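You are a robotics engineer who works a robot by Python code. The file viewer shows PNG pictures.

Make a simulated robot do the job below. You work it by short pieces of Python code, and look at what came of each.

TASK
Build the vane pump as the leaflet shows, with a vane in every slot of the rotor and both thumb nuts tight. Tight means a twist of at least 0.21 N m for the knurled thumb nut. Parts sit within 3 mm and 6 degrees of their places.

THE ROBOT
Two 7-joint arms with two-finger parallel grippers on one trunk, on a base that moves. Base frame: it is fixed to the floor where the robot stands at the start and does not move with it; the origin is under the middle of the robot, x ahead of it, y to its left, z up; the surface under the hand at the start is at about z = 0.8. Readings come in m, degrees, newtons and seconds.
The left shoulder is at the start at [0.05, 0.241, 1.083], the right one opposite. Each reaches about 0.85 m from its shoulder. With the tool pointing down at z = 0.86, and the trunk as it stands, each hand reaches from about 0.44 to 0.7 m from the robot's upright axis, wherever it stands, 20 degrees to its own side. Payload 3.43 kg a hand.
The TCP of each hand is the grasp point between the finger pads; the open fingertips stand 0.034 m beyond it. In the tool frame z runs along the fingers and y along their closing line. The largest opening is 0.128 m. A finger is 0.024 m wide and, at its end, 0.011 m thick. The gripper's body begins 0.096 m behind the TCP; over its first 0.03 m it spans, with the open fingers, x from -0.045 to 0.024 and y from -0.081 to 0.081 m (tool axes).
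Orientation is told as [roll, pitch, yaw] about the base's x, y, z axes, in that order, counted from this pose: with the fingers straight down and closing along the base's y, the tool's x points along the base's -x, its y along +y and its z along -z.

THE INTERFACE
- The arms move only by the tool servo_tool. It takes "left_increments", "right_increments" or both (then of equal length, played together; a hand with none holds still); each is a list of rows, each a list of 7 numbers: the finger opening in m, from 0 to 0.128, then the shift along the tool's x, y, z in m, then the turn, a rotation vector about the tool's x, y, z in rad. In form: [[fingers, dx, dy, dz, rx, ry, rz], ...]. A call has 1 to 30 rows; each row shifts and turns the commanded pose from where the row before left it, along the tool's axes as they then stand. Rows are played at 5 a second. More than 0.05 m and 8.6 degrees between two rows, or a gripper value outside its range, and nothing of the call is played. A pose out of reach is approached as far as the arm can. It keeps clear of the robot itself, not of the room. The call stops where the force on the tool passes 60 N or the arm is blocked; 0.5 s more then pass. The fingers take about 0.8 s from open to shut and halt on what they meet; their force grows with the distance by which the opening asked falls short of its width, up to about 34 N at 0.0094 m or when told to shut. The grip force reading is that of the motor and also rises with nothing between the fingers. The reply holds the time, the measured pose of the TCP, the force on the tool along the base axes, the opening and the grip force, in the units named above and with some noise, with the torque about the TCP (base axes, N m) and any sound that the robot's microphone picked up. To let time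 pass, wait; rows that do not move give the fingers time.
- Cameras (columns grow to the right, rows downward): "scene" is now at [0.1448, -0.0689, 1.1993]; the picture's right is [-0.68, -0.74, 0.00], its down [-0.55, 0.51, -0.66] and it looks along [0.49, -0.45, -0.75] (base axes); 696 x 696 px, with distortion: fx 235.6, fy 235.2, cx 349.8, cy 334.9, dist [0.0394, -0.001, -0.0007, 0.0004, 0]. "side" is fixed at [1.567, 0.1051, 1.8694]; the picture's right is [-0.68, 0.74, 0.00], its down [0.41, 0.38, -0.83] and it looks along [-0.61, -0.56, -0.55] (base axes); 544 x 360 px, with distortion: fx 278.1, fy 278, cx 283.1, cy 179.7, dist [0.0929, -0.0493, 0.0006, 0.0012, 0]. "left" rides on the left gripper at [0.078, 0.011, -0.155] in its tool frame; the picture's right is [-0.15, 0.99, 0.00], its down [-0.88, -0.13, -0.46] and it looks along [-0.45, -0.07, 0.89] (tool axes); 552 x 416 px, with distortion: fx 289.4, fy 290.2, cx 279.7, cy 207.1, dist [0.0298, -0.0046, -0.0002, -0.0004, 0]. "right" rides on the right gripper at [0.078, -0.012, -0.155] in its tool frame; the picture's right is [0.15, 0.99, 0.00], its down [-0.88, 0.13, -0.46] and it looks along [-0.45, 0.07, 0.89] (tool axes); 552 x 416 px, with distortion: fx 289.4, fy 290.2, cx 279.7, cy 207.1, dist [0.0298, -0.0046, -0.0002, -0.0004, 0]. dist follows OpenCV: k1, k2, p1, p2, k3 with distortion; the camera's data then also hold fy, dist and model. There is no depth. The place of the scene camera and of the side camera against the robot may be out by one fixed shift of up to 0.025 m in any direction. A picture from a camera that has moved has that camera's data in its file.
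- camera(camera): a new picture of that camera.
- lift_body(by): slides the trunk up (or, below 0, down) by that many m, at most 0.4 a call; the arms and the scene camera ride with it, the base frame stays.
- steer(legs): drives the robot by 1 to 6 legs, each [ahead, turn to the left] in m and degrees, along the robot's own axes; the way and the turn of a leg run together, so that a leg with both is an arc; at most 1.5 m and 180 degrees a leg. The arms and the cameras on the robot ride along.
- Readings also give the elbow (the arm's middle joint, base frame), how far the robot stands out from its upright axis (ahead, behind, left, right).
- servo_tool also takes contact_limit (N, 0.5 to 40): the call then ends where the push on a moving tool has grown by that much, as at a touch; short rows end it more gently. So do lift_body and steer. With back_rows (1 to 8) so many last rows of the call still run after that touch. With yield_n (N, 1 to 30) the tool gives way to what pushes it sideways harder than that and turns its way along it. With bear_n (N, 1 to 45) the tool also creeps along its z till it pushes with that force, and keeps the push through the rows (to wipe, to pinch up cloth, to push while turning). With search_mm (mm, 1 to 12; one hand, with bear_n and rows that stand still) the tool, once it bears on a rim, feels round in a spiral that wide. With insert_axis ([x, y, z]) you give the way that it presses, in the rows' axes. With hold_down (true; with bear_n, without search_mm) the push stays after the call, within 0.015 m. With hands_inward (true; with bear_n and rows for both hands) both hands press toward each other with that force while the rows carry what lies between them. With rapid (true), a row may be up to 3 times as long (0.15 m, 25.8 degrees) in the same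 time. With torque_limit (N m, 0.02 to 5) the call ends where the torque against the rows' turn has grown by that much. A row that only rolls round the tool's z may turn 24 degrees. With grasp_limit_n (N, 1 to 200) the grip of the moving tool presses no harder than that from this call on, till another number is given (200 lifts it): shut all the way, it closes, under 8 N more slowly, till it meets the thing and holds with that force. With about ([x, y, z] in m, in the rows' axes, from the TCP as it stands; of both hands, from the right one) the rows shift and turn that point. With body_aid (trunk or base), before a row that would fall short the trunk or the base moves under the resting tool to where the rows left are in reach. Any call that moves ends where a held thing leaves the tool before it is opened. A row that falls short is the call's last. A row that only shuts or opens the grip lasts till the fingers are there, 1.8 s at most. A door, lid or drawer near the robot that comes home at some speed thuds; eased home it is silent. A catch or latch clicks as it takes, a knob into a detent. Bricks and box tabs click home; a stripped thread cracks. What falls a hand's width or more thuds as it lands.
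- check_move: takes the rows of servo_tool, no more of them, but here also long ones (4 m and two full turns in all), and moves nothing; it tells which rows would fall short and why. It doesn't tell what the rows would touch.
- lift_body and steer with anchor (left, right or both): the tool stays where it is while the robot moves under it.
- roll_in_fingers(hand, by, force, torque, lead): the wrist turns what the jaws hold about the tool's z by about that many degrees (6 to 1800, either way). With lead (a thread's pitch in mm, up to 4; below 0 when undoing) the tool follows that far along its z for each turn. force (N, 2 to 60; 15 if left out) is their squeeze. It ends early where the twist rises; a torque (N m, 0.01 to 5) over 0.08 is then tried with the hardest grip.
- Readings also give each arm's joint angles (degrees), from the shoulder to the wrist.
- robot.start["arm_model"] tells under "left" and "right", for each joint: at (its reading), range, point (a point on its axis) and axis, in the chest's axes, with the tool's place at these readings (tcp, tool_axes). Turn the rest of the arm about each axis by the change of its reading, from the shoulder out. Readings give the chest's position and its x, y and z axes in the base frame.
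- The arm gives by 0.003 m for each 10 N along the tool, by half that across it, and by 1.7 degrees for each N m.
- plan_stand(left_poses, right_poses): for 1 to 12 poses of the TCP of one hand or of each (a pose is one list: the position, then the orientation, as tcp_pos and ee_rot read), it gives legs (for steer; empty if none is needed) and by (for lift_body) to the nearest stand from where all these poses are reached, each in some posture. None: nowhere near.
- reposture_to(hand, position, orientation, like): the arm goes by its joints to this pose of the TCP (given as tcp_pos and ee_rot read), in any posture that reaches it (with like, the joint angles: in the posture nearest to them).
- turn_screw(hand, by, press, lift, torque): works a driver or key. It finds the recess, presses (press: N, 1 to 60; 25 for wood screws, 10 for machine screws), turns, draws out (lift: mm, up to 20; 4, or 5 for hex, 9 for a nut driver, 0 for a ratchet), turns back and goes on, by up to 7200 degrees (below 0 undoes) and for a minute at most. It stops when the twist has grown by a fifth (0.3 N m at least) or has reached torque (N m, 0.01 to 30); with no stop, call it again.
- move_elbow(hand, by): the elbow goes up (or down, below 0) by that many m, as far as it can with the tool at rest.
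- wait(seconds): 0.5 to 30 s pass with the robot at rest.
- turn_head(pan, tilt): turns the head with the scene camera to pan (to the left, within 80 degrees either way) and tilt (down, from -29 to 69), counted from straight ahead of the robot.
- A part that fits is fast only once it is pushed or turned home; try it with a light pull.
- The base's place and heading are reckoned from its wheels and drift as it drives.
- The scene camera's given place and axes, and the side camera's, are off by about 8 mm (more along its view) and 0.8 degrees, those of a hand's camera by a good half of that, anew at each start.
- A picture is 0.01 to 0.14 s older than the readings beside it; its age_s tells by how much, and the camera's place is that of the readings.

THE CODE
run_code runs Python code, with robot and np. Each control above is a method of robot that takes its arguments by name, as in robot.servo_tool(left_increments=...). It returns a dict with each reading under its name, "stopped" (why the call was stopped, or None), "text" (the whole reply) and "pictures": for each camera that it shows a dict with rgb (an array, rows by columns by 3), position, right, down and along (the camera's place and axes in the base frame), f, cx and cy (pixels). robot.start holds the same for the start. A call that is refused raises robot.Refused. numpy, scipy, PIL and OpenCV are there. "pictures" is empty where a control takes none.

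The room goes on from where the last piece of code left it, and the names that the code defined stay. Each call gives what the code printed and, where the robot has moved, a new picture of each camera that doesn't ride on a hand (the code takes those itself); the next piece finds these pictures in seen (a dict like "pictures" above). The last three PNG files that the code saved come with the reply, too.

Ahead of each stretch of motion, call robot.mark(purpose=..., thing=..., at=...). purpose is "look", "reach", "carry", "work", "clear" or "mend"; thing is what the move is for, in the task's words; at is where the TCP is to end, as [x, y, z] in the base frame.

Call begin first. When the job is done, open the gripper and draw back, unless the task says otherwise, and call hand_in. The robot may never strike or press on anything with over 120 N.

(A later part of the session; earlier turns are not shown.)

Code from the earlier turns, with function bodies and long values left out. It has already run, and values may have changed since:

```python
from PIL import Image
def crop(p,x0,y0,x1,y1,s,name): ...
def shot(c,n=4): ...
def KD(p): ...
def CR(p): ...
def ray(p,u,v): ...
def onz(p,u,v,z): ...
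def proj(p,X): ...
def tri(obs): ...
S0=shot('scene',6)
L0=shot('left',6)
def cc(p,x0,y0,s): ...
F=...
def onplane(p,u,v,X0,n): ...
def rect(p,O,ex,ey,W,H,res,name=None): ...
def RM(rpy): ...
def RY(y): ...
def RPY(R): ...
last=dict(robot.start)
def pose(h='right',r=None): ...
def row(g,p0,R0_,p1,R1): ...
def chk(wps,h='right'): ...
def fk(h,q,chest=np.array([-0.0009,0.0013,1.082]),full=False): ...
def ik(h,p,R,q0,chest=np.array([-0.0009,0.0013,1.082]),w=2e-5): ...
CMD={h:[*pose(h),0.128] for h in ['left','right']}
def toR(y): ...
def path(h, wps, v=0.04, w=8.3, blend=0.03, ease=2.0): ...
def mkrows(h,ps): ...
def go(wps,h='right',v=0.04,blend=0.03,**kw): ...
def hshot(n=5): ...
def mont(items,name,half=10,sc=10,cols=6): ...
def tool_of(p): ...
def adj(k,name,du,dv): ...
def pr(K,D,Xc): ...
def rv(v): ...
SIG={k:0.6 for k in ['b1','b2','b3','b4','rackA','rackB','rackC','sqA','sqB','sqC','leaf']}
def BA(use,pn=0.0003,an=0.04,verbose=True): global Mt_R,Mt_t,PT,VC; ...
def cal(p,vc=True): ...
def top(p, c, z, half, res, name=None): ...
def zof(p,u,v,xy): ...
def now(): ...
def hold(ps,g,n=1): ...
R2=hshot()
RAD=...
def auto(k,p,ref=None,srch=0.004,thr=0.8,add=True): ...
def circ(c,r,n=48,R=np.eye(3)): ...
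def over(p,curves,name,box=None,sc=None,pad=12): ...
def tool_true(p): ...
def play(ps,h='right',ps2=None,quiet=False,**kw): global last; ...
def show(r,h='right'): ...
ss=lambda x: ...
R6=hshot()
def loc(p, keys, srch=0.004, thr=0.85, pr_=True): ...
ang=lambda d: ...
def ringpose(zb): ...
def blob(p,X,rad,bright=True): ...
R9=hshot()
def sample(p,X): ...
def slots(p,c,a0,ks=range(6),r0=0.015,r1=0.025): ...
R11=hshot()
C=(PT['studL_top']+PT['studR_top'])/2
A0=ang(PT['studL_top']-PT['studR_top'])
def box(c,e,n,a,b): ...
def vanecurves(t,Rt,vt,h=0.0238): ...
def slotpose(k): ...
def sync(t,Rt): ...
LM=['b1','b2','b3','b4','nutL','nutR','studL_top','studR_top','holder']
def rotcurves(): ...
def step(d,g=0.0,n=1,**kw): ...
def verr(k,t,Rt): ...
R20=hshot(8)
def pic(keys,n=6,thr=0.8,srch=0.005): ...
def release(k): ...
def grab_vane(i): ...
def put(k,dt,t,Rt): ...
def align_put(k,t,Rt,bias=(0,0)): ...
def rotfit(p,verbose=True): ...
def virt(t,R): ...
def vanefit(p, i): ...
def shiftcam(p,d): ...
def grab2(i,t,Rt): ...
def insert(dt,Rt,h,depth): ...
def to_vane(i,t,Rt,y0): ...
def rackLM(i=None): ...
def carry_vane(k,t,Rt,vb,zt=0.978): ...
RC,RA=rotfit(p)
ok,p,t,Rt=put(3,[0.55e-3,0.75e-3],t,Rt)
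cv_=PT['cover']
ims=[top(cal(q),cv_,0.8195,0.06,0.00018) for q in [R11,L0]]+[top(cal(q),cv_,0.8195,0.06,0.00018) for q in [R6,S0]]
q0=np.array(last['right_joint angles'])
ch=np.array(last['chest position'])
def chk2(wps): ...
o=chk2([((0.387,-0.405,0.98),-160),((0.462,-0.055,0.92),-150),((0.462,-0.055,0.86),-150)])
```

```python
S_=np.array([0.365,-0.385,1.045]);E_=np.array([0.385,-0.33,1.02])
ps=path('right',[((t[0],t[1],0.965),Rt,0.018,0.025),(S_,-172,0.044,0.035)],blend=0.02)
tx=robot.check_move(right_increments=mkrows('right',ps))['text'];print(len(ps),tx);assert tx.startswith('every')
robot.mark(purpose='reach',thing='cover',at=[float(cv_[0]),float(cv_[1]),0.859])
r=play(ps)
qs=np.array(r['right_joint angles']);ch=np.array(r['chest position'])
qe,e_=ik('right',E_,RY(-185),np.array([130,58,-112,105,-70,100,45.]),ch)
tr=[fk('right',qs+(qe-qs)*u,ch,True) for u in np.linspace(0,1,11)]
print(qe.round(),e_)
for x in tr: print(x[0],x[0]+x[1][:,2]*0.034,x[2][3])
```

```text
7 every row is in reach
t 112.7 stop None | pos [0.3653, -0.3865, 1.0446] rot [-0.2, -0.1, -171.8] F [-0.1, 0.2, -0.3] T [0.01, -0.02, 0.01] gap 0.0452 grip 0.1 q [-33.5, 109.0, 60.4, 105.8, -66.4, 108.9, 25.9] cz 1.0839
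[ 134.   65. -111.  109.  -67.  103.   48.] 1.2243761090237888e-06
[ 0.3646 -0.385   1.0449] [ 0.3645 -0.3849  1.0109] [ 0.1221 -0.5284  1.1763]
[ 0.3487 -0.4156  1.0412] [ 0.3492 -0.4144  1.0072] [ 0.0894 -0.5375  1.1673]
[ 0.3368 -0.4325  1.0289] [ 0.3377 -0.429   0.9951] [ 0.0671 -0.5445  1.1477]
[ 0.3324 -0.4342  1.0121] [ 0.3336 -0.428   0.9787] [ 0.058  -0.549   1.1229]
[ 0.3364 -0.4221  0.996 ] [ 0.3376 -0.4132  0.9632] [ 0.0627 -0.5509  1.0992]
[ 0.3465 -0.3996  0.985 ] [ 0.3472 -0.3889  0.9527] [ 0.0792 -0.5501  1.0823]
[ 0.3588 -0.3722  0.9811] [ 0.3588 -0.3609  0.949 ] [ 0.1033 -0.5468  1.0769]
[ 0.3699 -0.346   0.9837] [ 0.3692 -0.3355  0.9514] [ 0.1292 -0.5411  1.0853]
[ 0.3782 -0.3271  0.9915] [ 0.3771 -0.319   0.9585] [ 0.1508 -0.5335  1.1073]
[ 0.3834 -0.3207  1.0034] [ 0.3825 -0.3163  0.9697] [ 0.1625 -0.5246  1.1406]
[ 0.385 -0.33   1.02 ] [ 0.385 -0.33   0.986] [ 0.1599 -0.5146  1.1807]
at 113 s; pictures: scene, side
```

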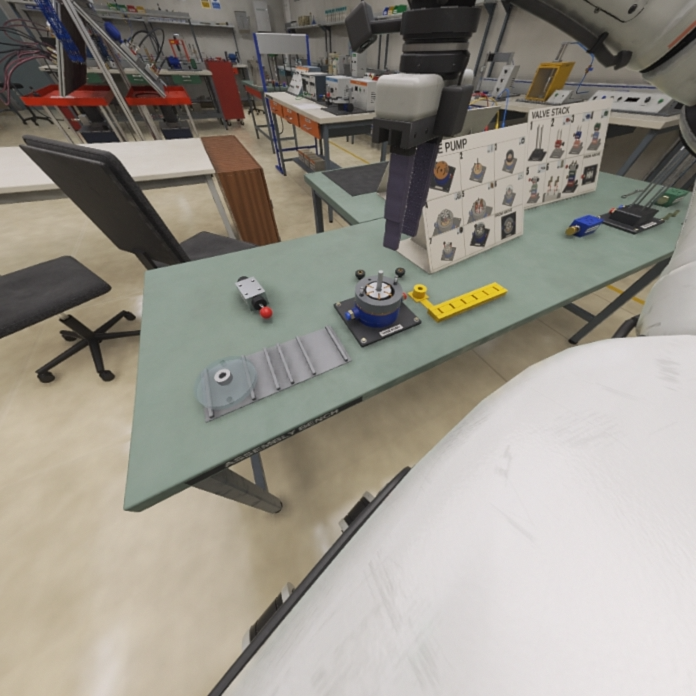

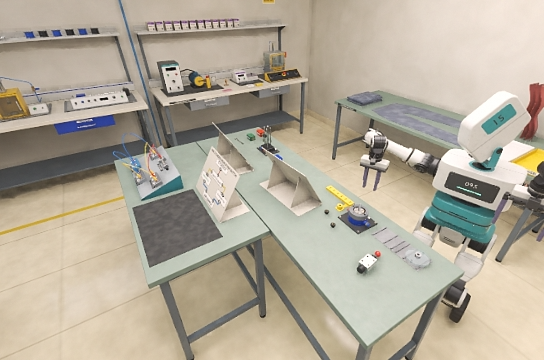

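```python
pv,_,_=pic(LM);top(cal(pv),RC,RC[2],0.056,0.00014,'b.png')
r=robot.reposture_to(hand='right',position=[float(x) for x in E_],orientation=[0,0,175.0],like=[float(x) for x in qe]);last=r;show(r)
CMD['right']=[E_.copy(),RY(-185),0.044];t,Rt=now()
YC=-195.5
ps=path('right',[((cv_[0]-0.004,cv_[1]-0.015,0.925),YC,0.044),((cv_[0],cv_[1],0.885),YC,0.044,0.025)],blend=0.025)
tx=robot.check_move(right_increments=mkrows('right',ps+[(np.r_[cv_[:2],0.858],RY(YC),0.04)]))['text'];print(len(ps),tx);assert tx.startswith('every') and not r['stopped']
play(ps);now()
Pc,t,Rt=pic(['cover']);print(t,RPY(Rt))
crop(Pc,0,0,552,416,2.5,'a.png');top(cal(Pc),cv_,0.822,0.06,0.00012,'c.png');
```

```text
loc R50 [ 1.    1.7  -0.4   0.27 -0.11  0.08] [('b1', 0.09), ('b2', 0.12), ('b4', 0.02), ('nutR', 0.11), ('studL_top', 0.15), ('studR_top', 0.13), ('holder', 0.19)]
t 118.6 stop None | pos [0.385, -0.3289, 1.0206] rot [-0.1, 0.2, 174.9] F [-0.5, 0.0, -0.4] T [-0.02, 0.04, 0.02] gap 0.0452 grip 0.1 q [130.4, 65.9, -106.1, 109.2, -67.8, 104.4, 48.9] cz 1.0841
  tool [ 0.385  -0.3298  1.0192] [  0.1    0.2  174.76] minus cmd mm [ 0.04  0.16 -0.85] deg [-0.12 -0.19 -0.24]
11 every row is in reach
t 121.2 stop None | pos [0.4622, -0.0535, 0.8859] rot [0.1, -0.2, 164.7] F [0.1, -0.4, 0.4] T [0.0, 0.01, -0.01] gap 0.0452 grip 0.1 q [109.7, 18.2, -109.1, 91.4, -70.9, 77.5, 83.2] cz 1.0831
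  tool [ 0.4608 -0.0541  0.8857] [  0.1   -0.19 164.64] minus cmd mm [-1.3   1.17  0.68] deg [-0.04  0.21  0.14]
loc R51 [ 2.18  0.59 -0.49  0.03 -0.06  0.  ] [('cover', 0.13)]
[ 0.463  -0.0535  0.8852] [  0.0952  -0.1874 164.6428]
at 121 s; pictures: scene, side, b.png, a.png, c.png
```

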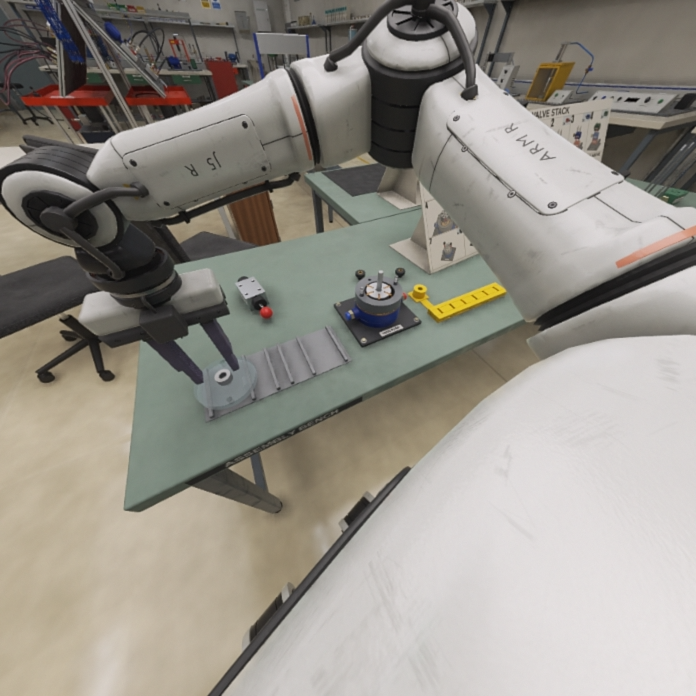

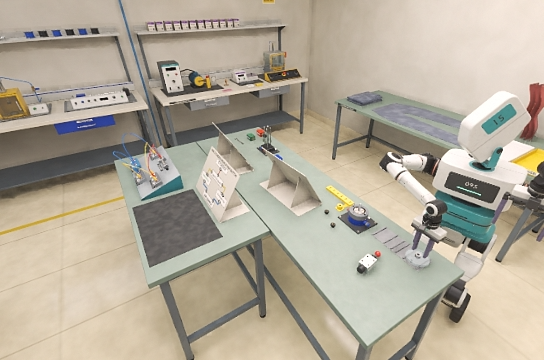

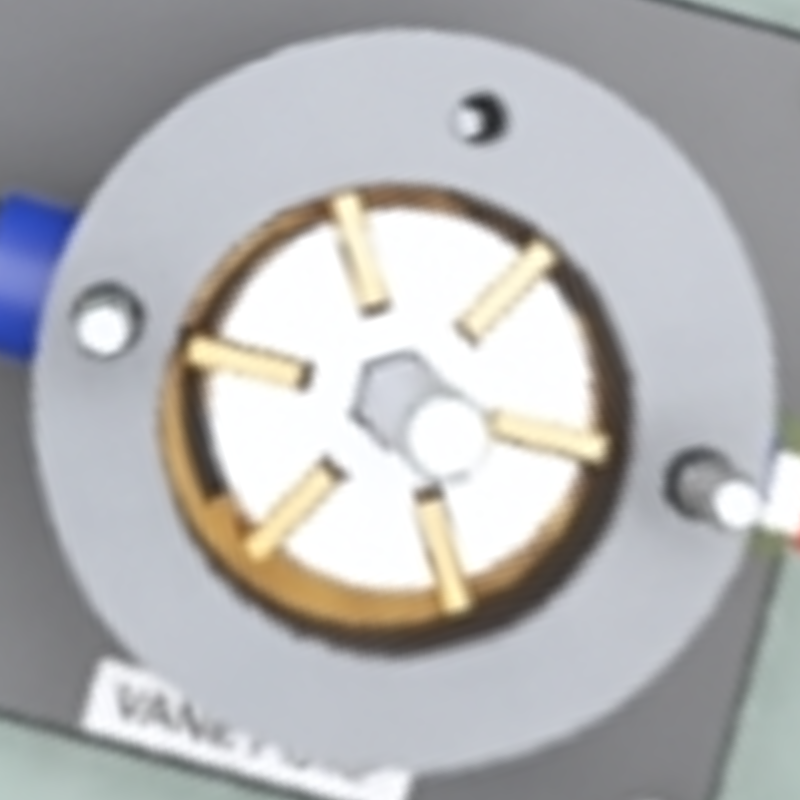

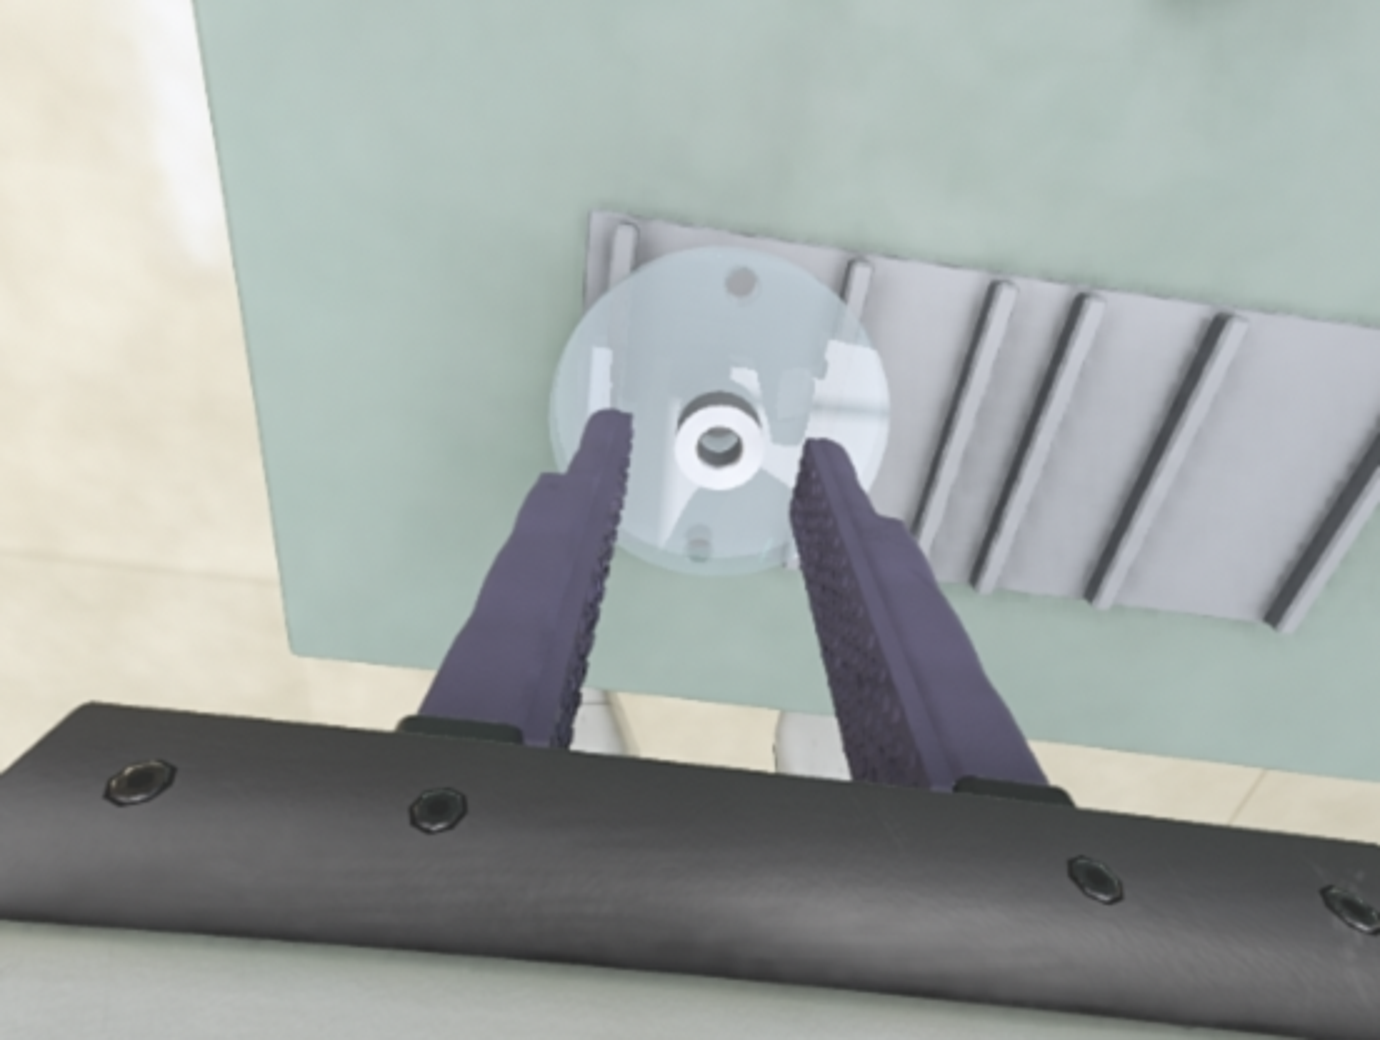

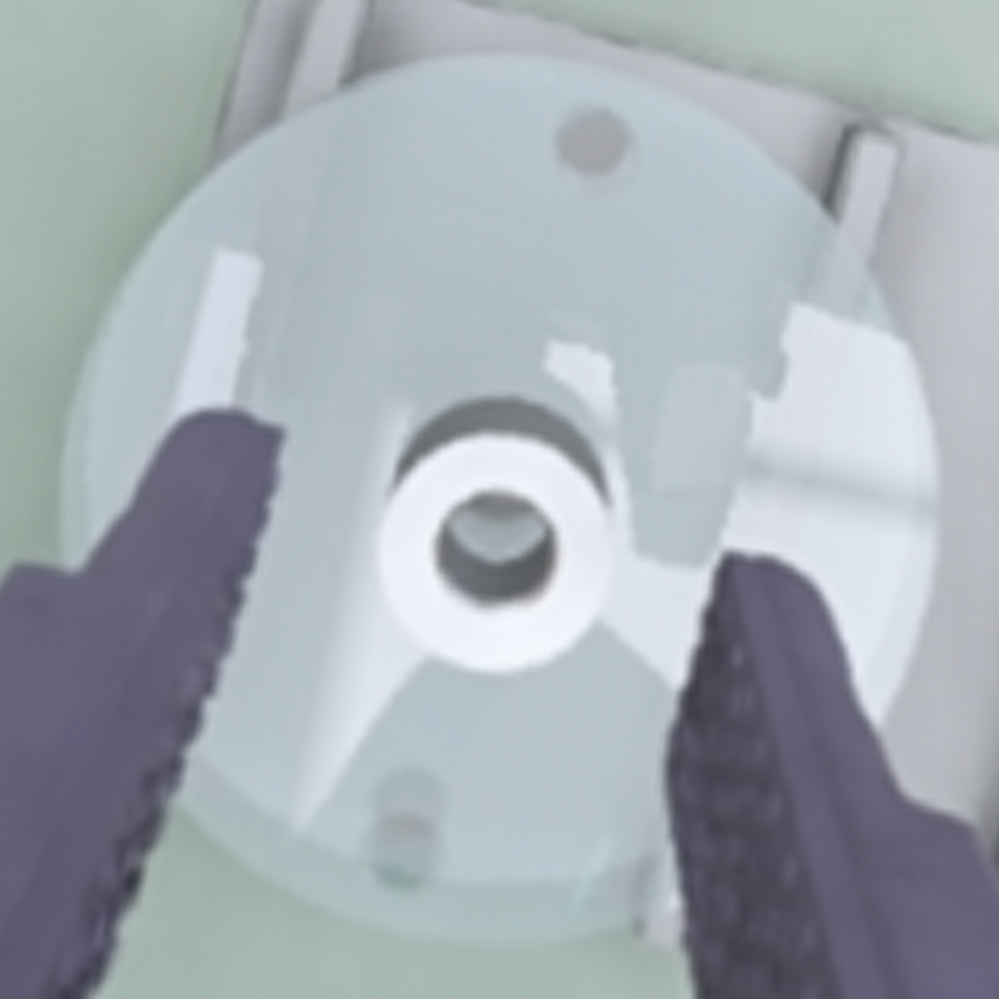

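```python
pc=cc(Pc,0,0,2.5);q=cal(Pc);RL_=[]
for i,uv in enumerate([(1002,287),(1088,299),(1230,320),(985,587),(1100,602),(1280,625),(625,230)]):
    k='rail%d'%i;o=pc(*uv);PT[k]=onz(q,o[1],o[2],0.809);F[k]=[o];RAD[k]=.007;SIG[k]=.35;RL_.append(k)
for k,(a,b) in dict(ch1=(596,153),ch2=(403,852)).items():
    X=np.array([cv_[0]+0.06-(b+.5)*.00012,cv_[1]+0.06-(a+.5)*.00012,0.822]);uv=proj(q,X)[0];PT[k]=onz(q,*uv,0.824);F[k]=[(Pc,*uv)];RAD[k]=.007
print((PT['ch1']+PT['ch2'])/2,ang(PT['ch1']-PT['ch2']))
F['cover'].append((Pc,*proj(q,cv_)[0]))
p0,Rc,_=CMD['right'];d=np.r_[cv_[:2],0.8605]-t
ps=path('right',[(p0+d*[0.85,0.85,1],Rc,0.038)],v=0.014)
r=play(hold(ps,0.012,1))
Pg,t,Rt=pic(RL_);print(t,RPY(Rt))
hh={k:auto(k,Pg,add=False,thr=0.6) for k in ['cover','ch1','ch2']};print(hh)
Ct={k:Rt.T@(PT[k]+np.r_[a[2]*1e-3,0]-t) for k,a in hh.items()};print(Ct);Rg=Rt.copy()
over(cal(Pg),[circ(t+Rt@Ct['cover'],.013),circ(t+Rt@Ct['cover'],.0066),circ(t+Rt@Ct['ch1'],.0046),circ(t+Rt@Ct['ch2'],.0046)],'a.png')
```

```text
[ 0.4625 -0.0554  0.824 ] -15.435293516426025
t 122.7 stop None | pos [0.461, -0.0562, 0.8588] rot [0.0, -0.2, 164.9] F [0.2, -1.0, -0.7] T [0.03, 0.0, 0.01] gap 0.025 grip 33.7 q [107.4, 18.4, -110.6, 92.3, -73.3, 75.0, 83.9] cz 1.0831
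loc R52 [ 1.54  0.43 -0.32  0.13 -0.29 -0.51] [('rail0', 0.21), ('rail1', 0.22), ('rail2', 0.14), ('rail3', 0.18), ('rail4', 0.13), ('rail5', 0.33), ('rail6', 0.36)]
[ 0.4621 -0.0558  0.8594] [  0.1143  -0.1966 164.7277]
{'cover': ('cover', 0.93, array([ 0.11, -0.41])), 'ch1': ('ch1', 0.99, array([-0.06, -0.41])), 'ch2': ('ch2', 0.95, array([ 0.32, -0.62]))}
{'cover': array([ 0.0002, -0.0002,  0.0216]), 'ch1': array([ 0.0436, -0.0001,  0.0352]), 'ch2': array([-0.0422, -0.0002,  0.0355])}
a.png [253, 101, 317, 252] 5
at 123 s; pictures: scene, side, a.png
```

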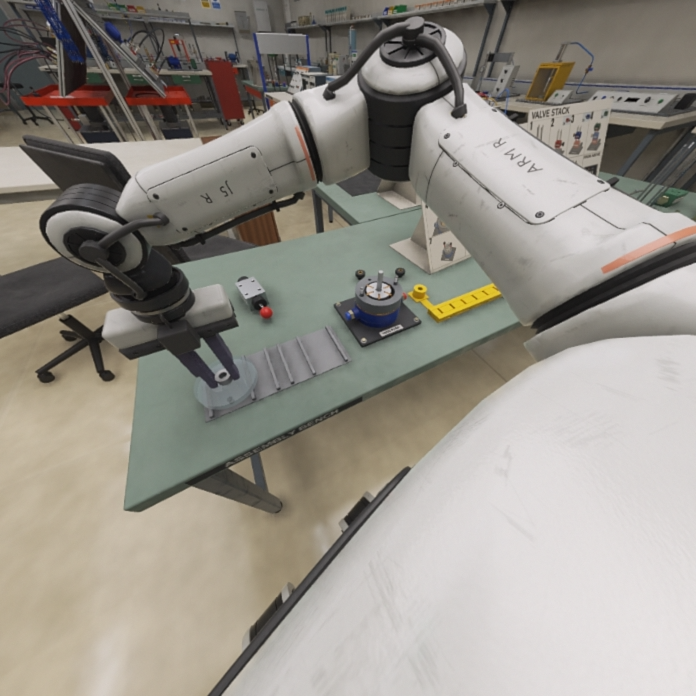

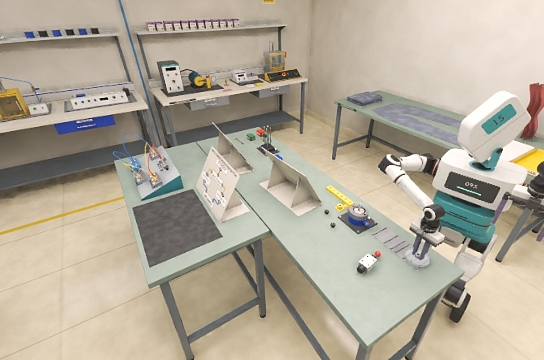

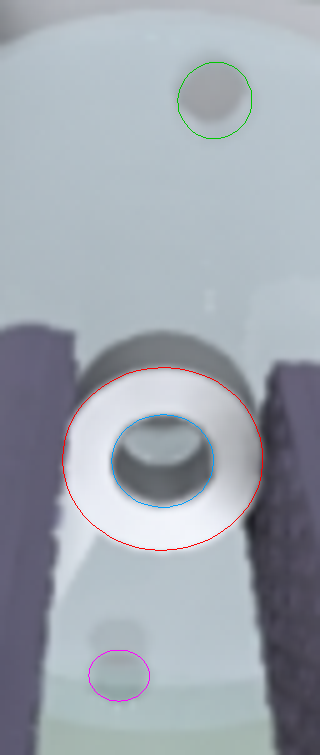

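```python
o1=cc(cal(p),238,98,8)(457,641)
X_=np.array([RC[0]+0.056-435.5*.00014,RC[1]+0.056-446.5*.00014,RC[2]]);o2=(cal(pv),*proj(cal(pv),X_)[0])
print(onz(*o1,0.9245),onz(*o2,0.9245),PT['shaft2'],RC,C)
SH=(onz(*o1,0.9245)+onz(*o2,0.9245))/2
cb=np.array([0.0003,-0.0002,0.0474]);y=A0-180+0.07
tg=np.r_[SH[:2],0.929]-RY(y)@cb;sync(t,Rt)
ps=path('right',[(t+[0,0,0.03],Rt,0.012,0.02),((tg[0]+0.018,tg[1]+0.115,0.997),y-25,0.012,0.035),((tg[0],tg[1],0.997),y,0.012,0.03),(tg,y,0.012,0.015)],blend=0.02)
tx=robot.check_move(right_increments=mkrows('right',ps+[(tg-[0,0,.055],RY(y),0.012)]))['text'];print(len(ps),tx);assert tx.startswith('every')
robot.mark(purpose='carry',thing='cover',at=[float(tg[0]),float(tg[1]),0.925])
play(ps);now()
p,t,Rt=pic(LM);print(t,RPY(Rt))
print((SH-(t+Rt@cb))*1e3,[(PT[s_]-(t+Rt@Ct[k]))*1e3 for k,s_ in [('ch1','studL_top'),('ch2','studR_top')]])
over(cal(p),[circ(t+Rt@Ct['cover'],.013),circ(t+Rt@Ct['cover'],.0066),circ(t+Rt@Ct['ch1'],.0046),circ(t+Rt@Ct['ch2'],.0046),circ(SH,.0046),circ(PT['studL_top'],.003),circ(PT['studR_top'],.003)],'a.png',box=[200,80,370,260],sc=6)
```

```text
[ 0.41   -0.3991  0.9245] [ 0.4098 -0.3983  0.9245] [ 0.4094 -0.3989  0.9244] [ 0.4095 -0.3983  0.8782] [ 0.4088 -0.3983  0.9001]
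17 every row is in reach
t 126.5 stop None | pos [0.408, -0.4001, 0.9761] rot [0.3, 0.2, -105.5] F [-0.7, 1.0, -1.6] T [0.03, 0.02, 0.01] gap 0.025 grip 34.0 q [119.0, 72.9, -101.0, 103.0, -78.0, 104.0, -43.8] cz 1.0829
  tool [ 0.408  -0.3994  0.9753] [   0.48    0.19 -105.44] minus cmd mm [-2.03 -0.37 -1.06] deg [ 0.06 -0.52 -0.17]
loc R53 [ 0.66 -0.33  0.17  0.02  0.12 -0.4 ] [('b1', 0.62), ('b3', 0.08), ('nutL', 0.2), ('studL_top', 0.3), ('holder', 0.19)]
[ 0.4087 -0.3998  0.9755] [   0.4778    0.194  -105.4635]
[ 0.9504  0.6574 -3.6189] [array([ -0.3083,   0.8787, -40.7004]), array([ -0.1512,   0.3716, -40.0156])]
a.png [200, 80, 370, 260] 6
at 127 s; pictures: scene, side, a.png
```

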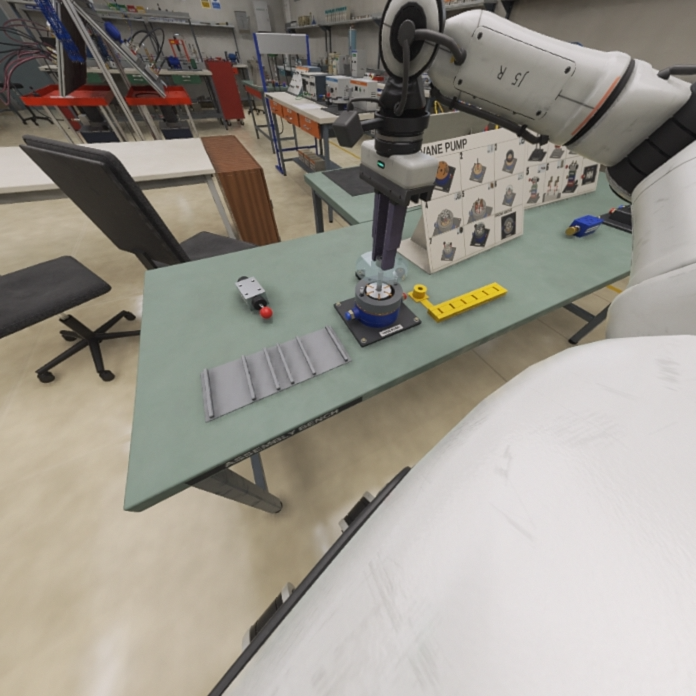

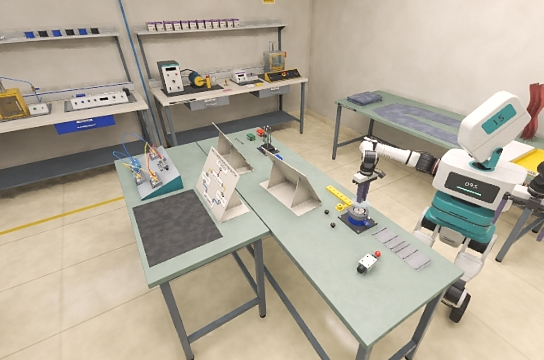

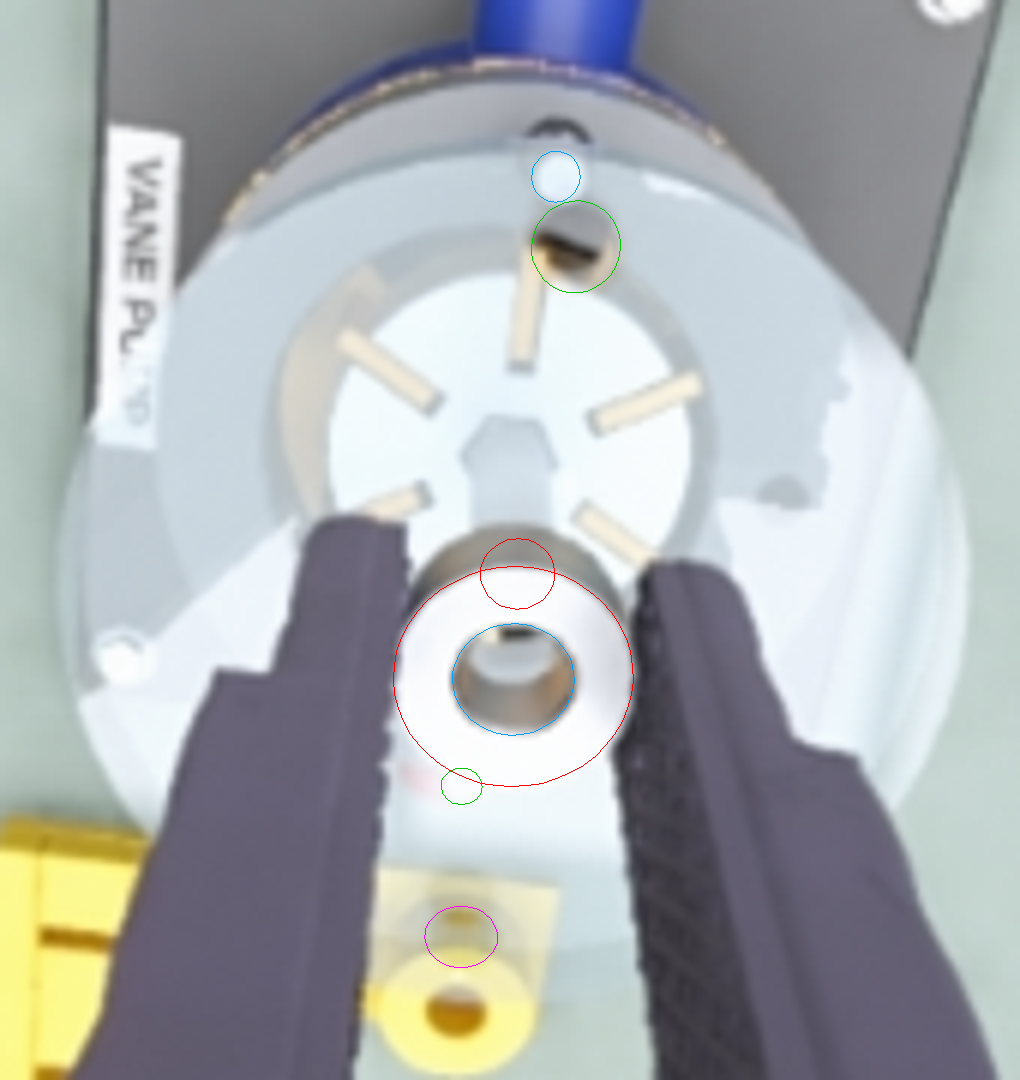

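```python
sync(t,Rt);a_=t+[0.0002,0.0006,-0.0012]
r=go([(a_,Rt,0.012,0.003),(a_+[-0.0003,0,-0.053],Rt,0.012,0.0045)],blend=0.0005,contact_limit=7)
p,t,Rt=pic(LM);print(t,RPY(Rt),t+Rt@cb)
crop(p,190,80,390,280,5,'a.png');crop(shot('scene'),330,240,440,340,8,'b.png')
```

```text
t 129.2 stop stopped in row 11 (right hand): the force on the tool changed by as much as was asked; the commanded pose now lies on the row's line, as far along as the tool got | pos [0.407, -0.3997, 0.9457] rot [0.4, 0.2, -105.8] F [1.5, 0.7, 0.2] T [0.05, -0.12, -0.08] gap 0.025 grip 34.8 q [115.5, 74.7, -101.8, 105.7, -80.3, 100.1, -43.0] cz 1.0829
loc R54 [-0.02  0.02 -0.66  0.04  0.24 -0.42] [('b1', 0.22), ('b3', 0.13), ('nutL', 0.29), ('studL_top', 0.21), ('holder', 0.12)]
[ 0.407  -0.3985  0.9458] [   0.6069    0.1679 -105.7706] [ 0.4074 -0.3982  0.8984]
at 129 s; pictures: scene, side, a.png, b.png
```

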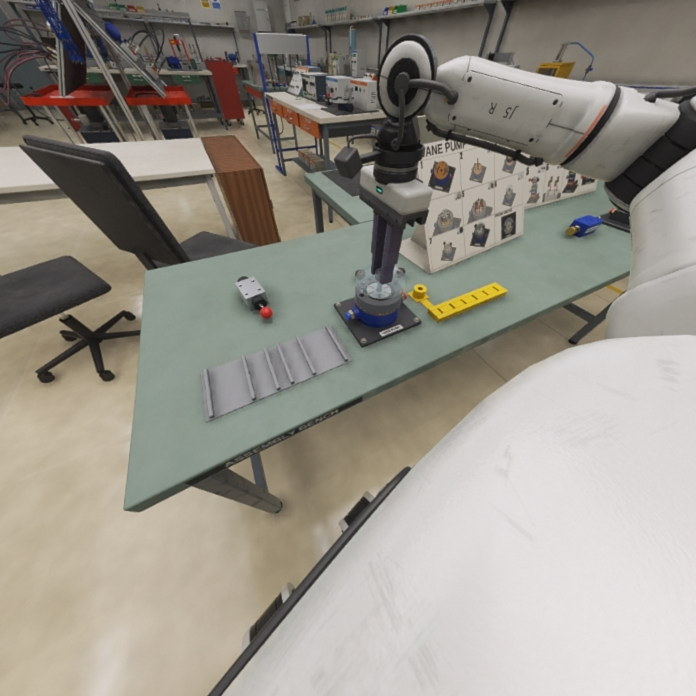

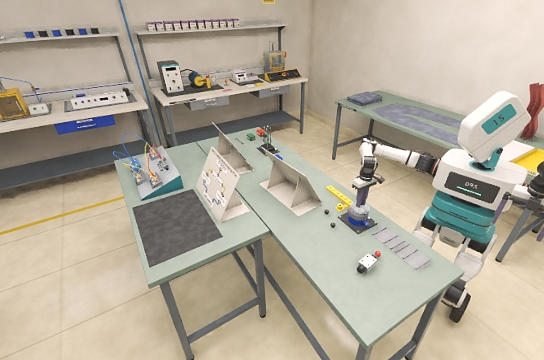

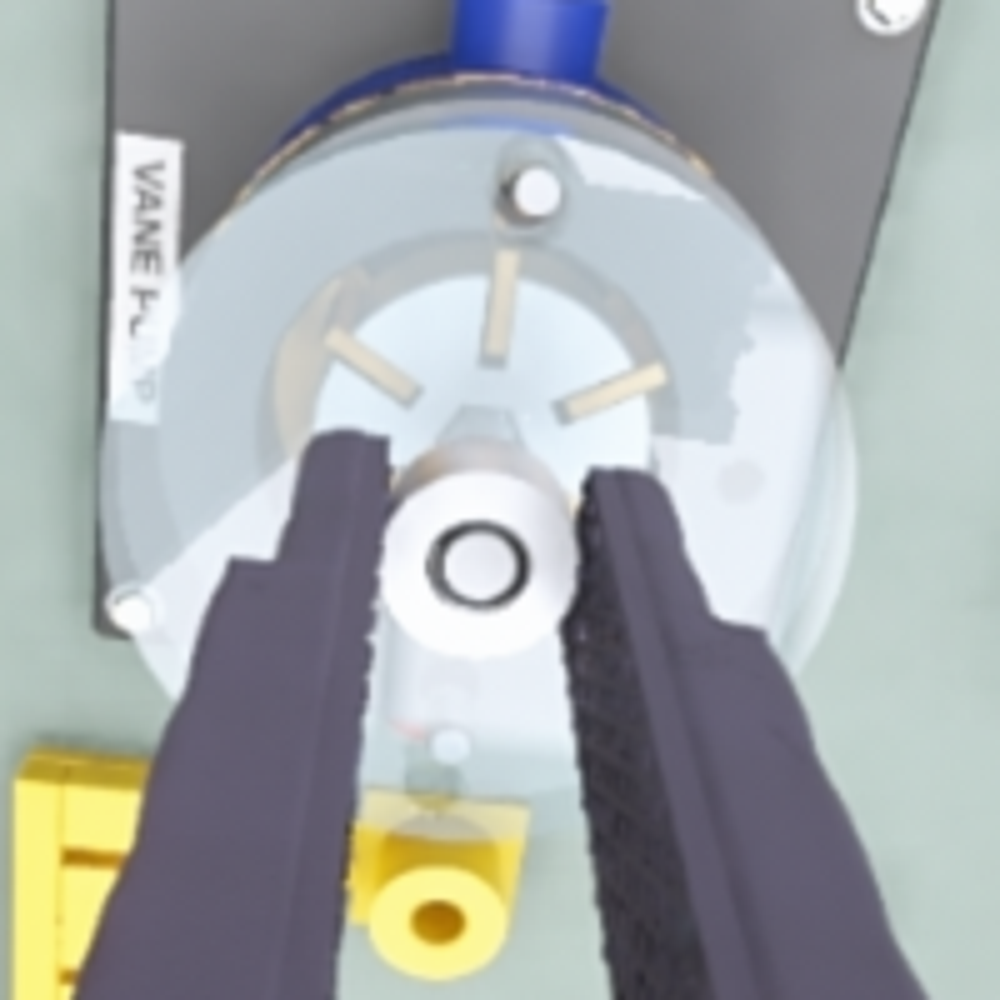

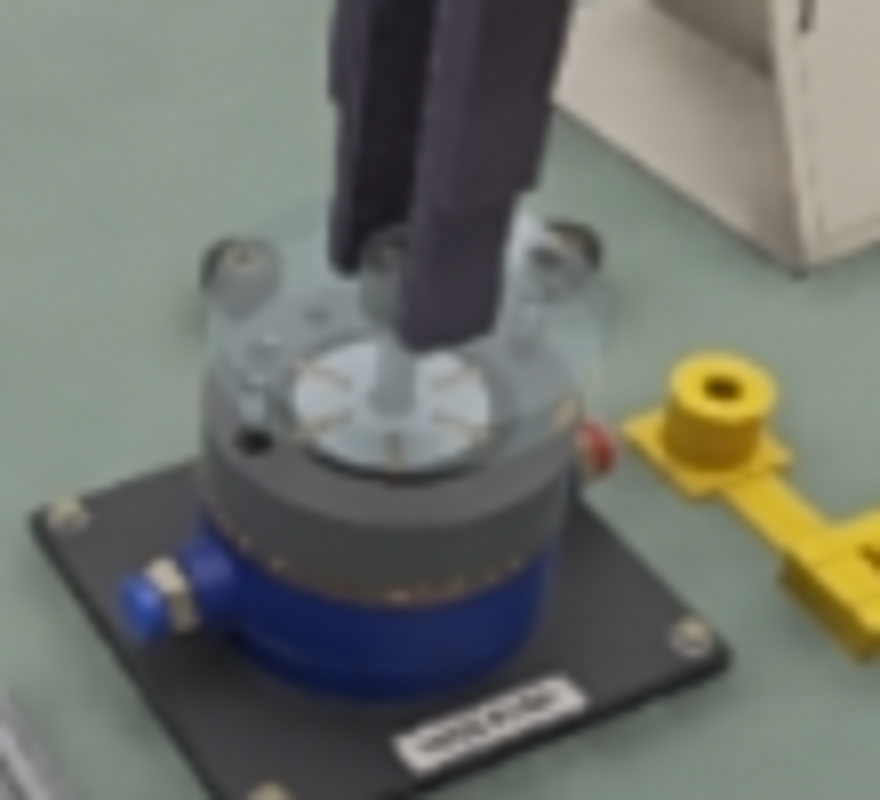

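```python
for k,s_ in [('ch1','studL_top'),('ch2','studR_top')]: print((PT[s_]-(t+Rt@(Ct[k]+[-0.0003,0,0.012])))*1e3)
sync(t,Rt);R1_=rv([0,0,np.radians(0.45)])@Rt;a=t+[0.0016,-0.0002,0]
r=play([(a+[0.0003*z/0.024,0,-z],R1_,0.012) for z in [0,0.001,0.003,0.005,0.008,0.012,0.016,0.019,0.0215,0.024]],contact_limit=7)
p,t,Rt=pic(LM);print(t,RPY(Rt),t+Rt@cb)
crop(p,190,80,390,280,5,'a.png');crop(shot('scene'),330,240,440,340,8,'b.png')
```

```text
[1.0004 0.038  1.0863]
[ 1.5997 -0.5932  1.7323]
t 132.0 stop stopped in row 10 (right hand): the force on the tool changed by as much as was asked; the commanded pose now lies on the row's line, as far along as the tool got | pos [0.4088, -0.3975, 0.9258] rot [0.2, 0.3, -105.1] F [0.2, -0.1, -0.9] T [0.08, 0.06, -0.03] gap 0.025 grip 34.2 q [112.9, 75.1, -102.4, 106.1, -81.6, 97.3, -43.9] cz 1.0829
loc R55 [ 0.7   0.1   0.48 -0.15  0.03 -0.  ] [('b1', 0.19), ('b2', 0.47), ('b3', 0.13), ('nutL', 0.06), ('studL_top', 0.17), ('studR_top', 0.09), ('holder', 0.23)]
[ 0.4088 -0.3989  0.9253] [   0.3587    0.3677 -105.2935] [ 0.4091 -0.3983  0.8779]
at 132 s; pictures: scene, side, a.png, b.png
```

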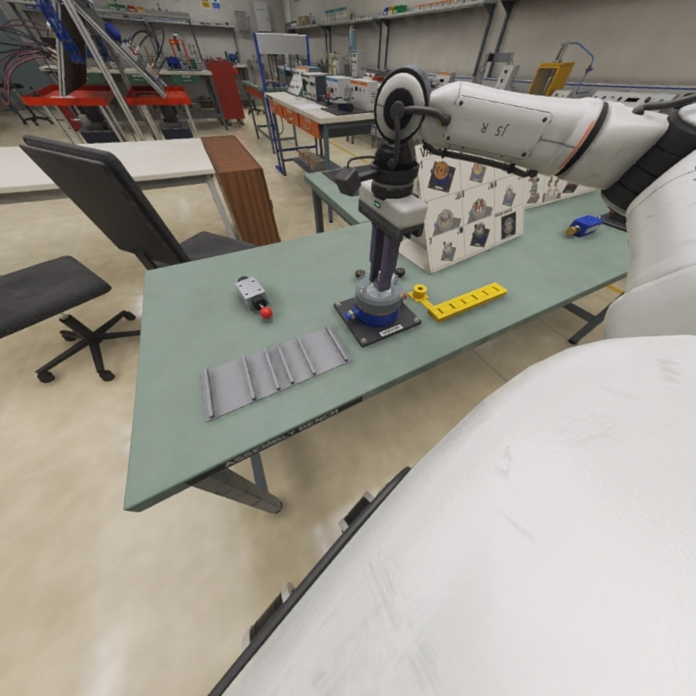

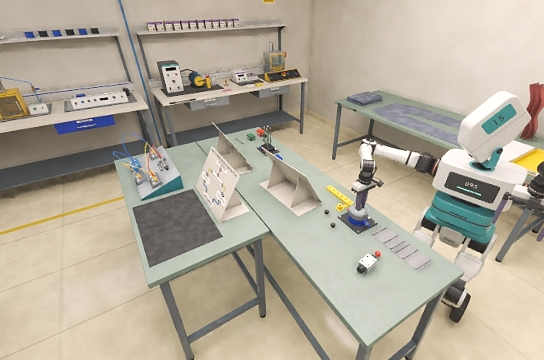

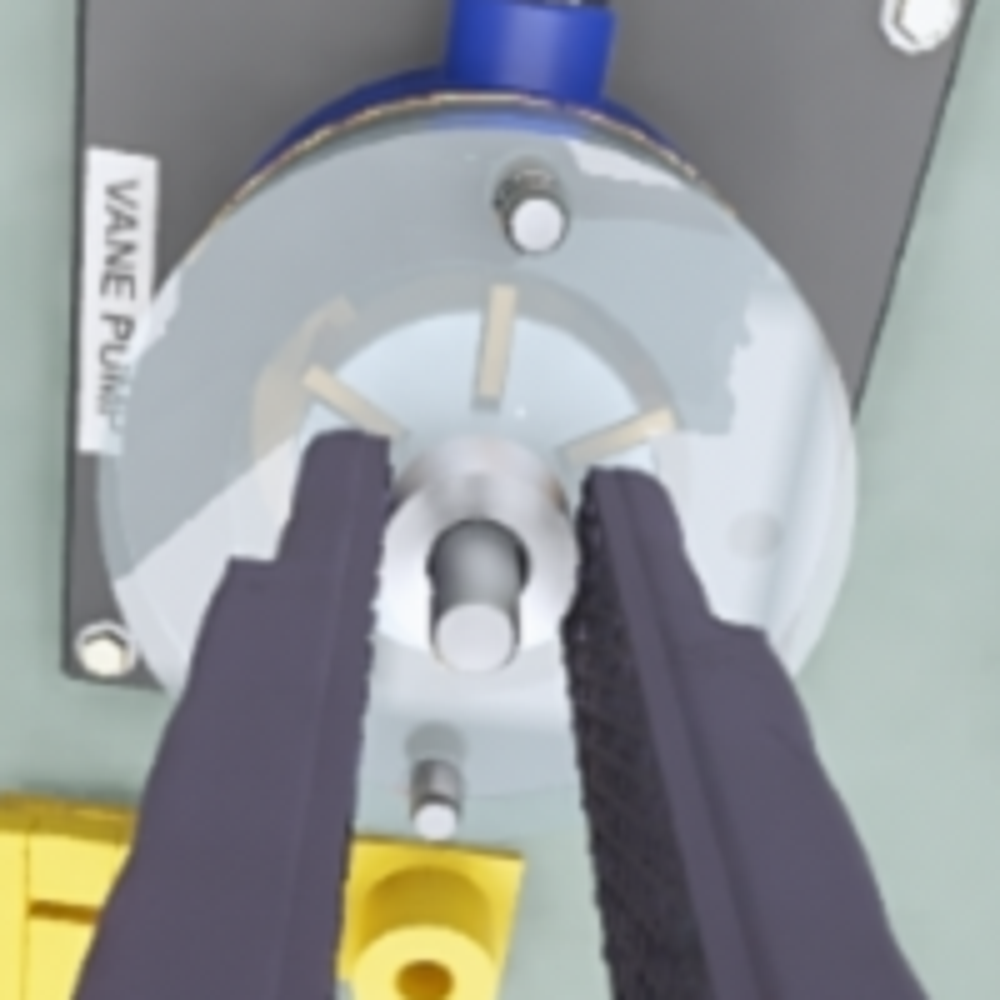

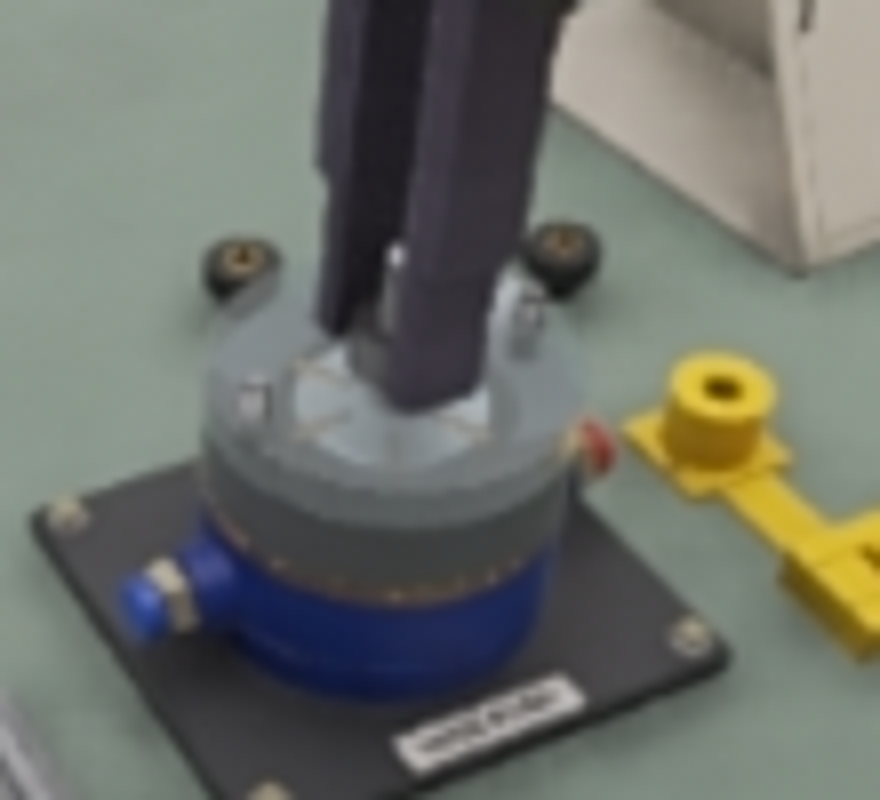

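```python
p0=CMD['right'][0]
robot.mark(purpose='clear',thing='cover',at=[float(p0[0]),float(p0[1]),0.975])
r=play(hold([],0.042,1))
Pcv,t,Rt=pic(LM);sync(t,Rt)
for k in ['studL_top','studR_top']: print(auto(k,Pcv,add=False))
n1=PT['nutL'];YN=-105
ps=path('right',[((t[0],t[1],0.98),Rt,0.042,0.025),((n1[0]-0.02,n1[1]+0.012,0.96),YN,0.044),((n1[0],n1[1],0.875),YN,0.044,0.03)],blend=0.02)
tx=robot.check_move(right_increments=mkrows('right',ps+[(np.r_[n1[:2],0.845],RY(YN),0.04)]))['text'];print(len(ps),tx);assert tx.startswith('every')
robot.mark(purpose='reach',thing='thumb nut',at=[float(n1[0]),float(n1[1]),0.848])
play(ps);now()
Pn,t,Rt=pic(['b1','b2','b3','b4','nutL','nutR']);print(t,RPY(Rt))
crop(Pn,0,0,552,416,2,'a.png');top(cal(Pn),n1,n1[2],0.02,0.00005,'b.png')
it=[]
for q in [Pn,R2,R9,R20,L0,S0]:
    u,v=proj(cal(q),n1-[0,0,.008])[0];it.append((q['name'],(q,u,v)))
mont(it,'c.png',half=26,sc=8,cols=3)
```

```text
t 132.8 stop None | pos [0.4088, -0.3976, 0.9257] rot [0.1, 0.4, -105.2] F [-0.5, 0.1, -0.9] T [-0.04, 0.02, -0.01] gap 0.0421 grip 0.1 q [112.8, 75.1, -102.4, 106.1, -81.6, 97.3, -43.9] cz 1.0829
{'left_mean force': [0.01, 0.05, 0.03], 'right_mean force': [0.15, 0.07, -0.08]}
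loc R56 [ 0.72  0.11  0.29  0.04  0.14 -0.01] [('b1', 0.32), ('b3', 0.09), ('nutL', 0.11), ('studL_top', 0.16), ('studR_top', 0.15), ('holder', 0.16)]
('studL_top', 0.96, array([-0.09, -0.02]))
('studR_top', 0.87, array([0.04, 0.12]))
10 every row is in reach
t 135.4 stop None | pos [0.5402, -0.4733, 0.8741] rot [-0.2, -0.2, -104.9] F [-0.3, 0.6, -0.1] T [0.0, 0.02, -0.03] gap 0.0453 grip 0.0 q [99.7, 55.2, -102.3, 62.1, -83.4, 89.1, -68.8] cz 1.0859
  tool [ 0.5411 -0.4725  0.8742] [  -0.02   -0.29 -104.86] minus cmd mm [ 0.12  0.09 -0.81] deg [-0.27  0.1   0.14]
loc R57 [-0.21  0.38 -0.06  0.02  0.01 -0.03] [('b4', 0.24)]
[ 0.541  -0.4721  0.8741] [  -0.0111   -0.279  -104.8713]
at 136 s; pictures: scene, side, a.png, b.png, c.png
```

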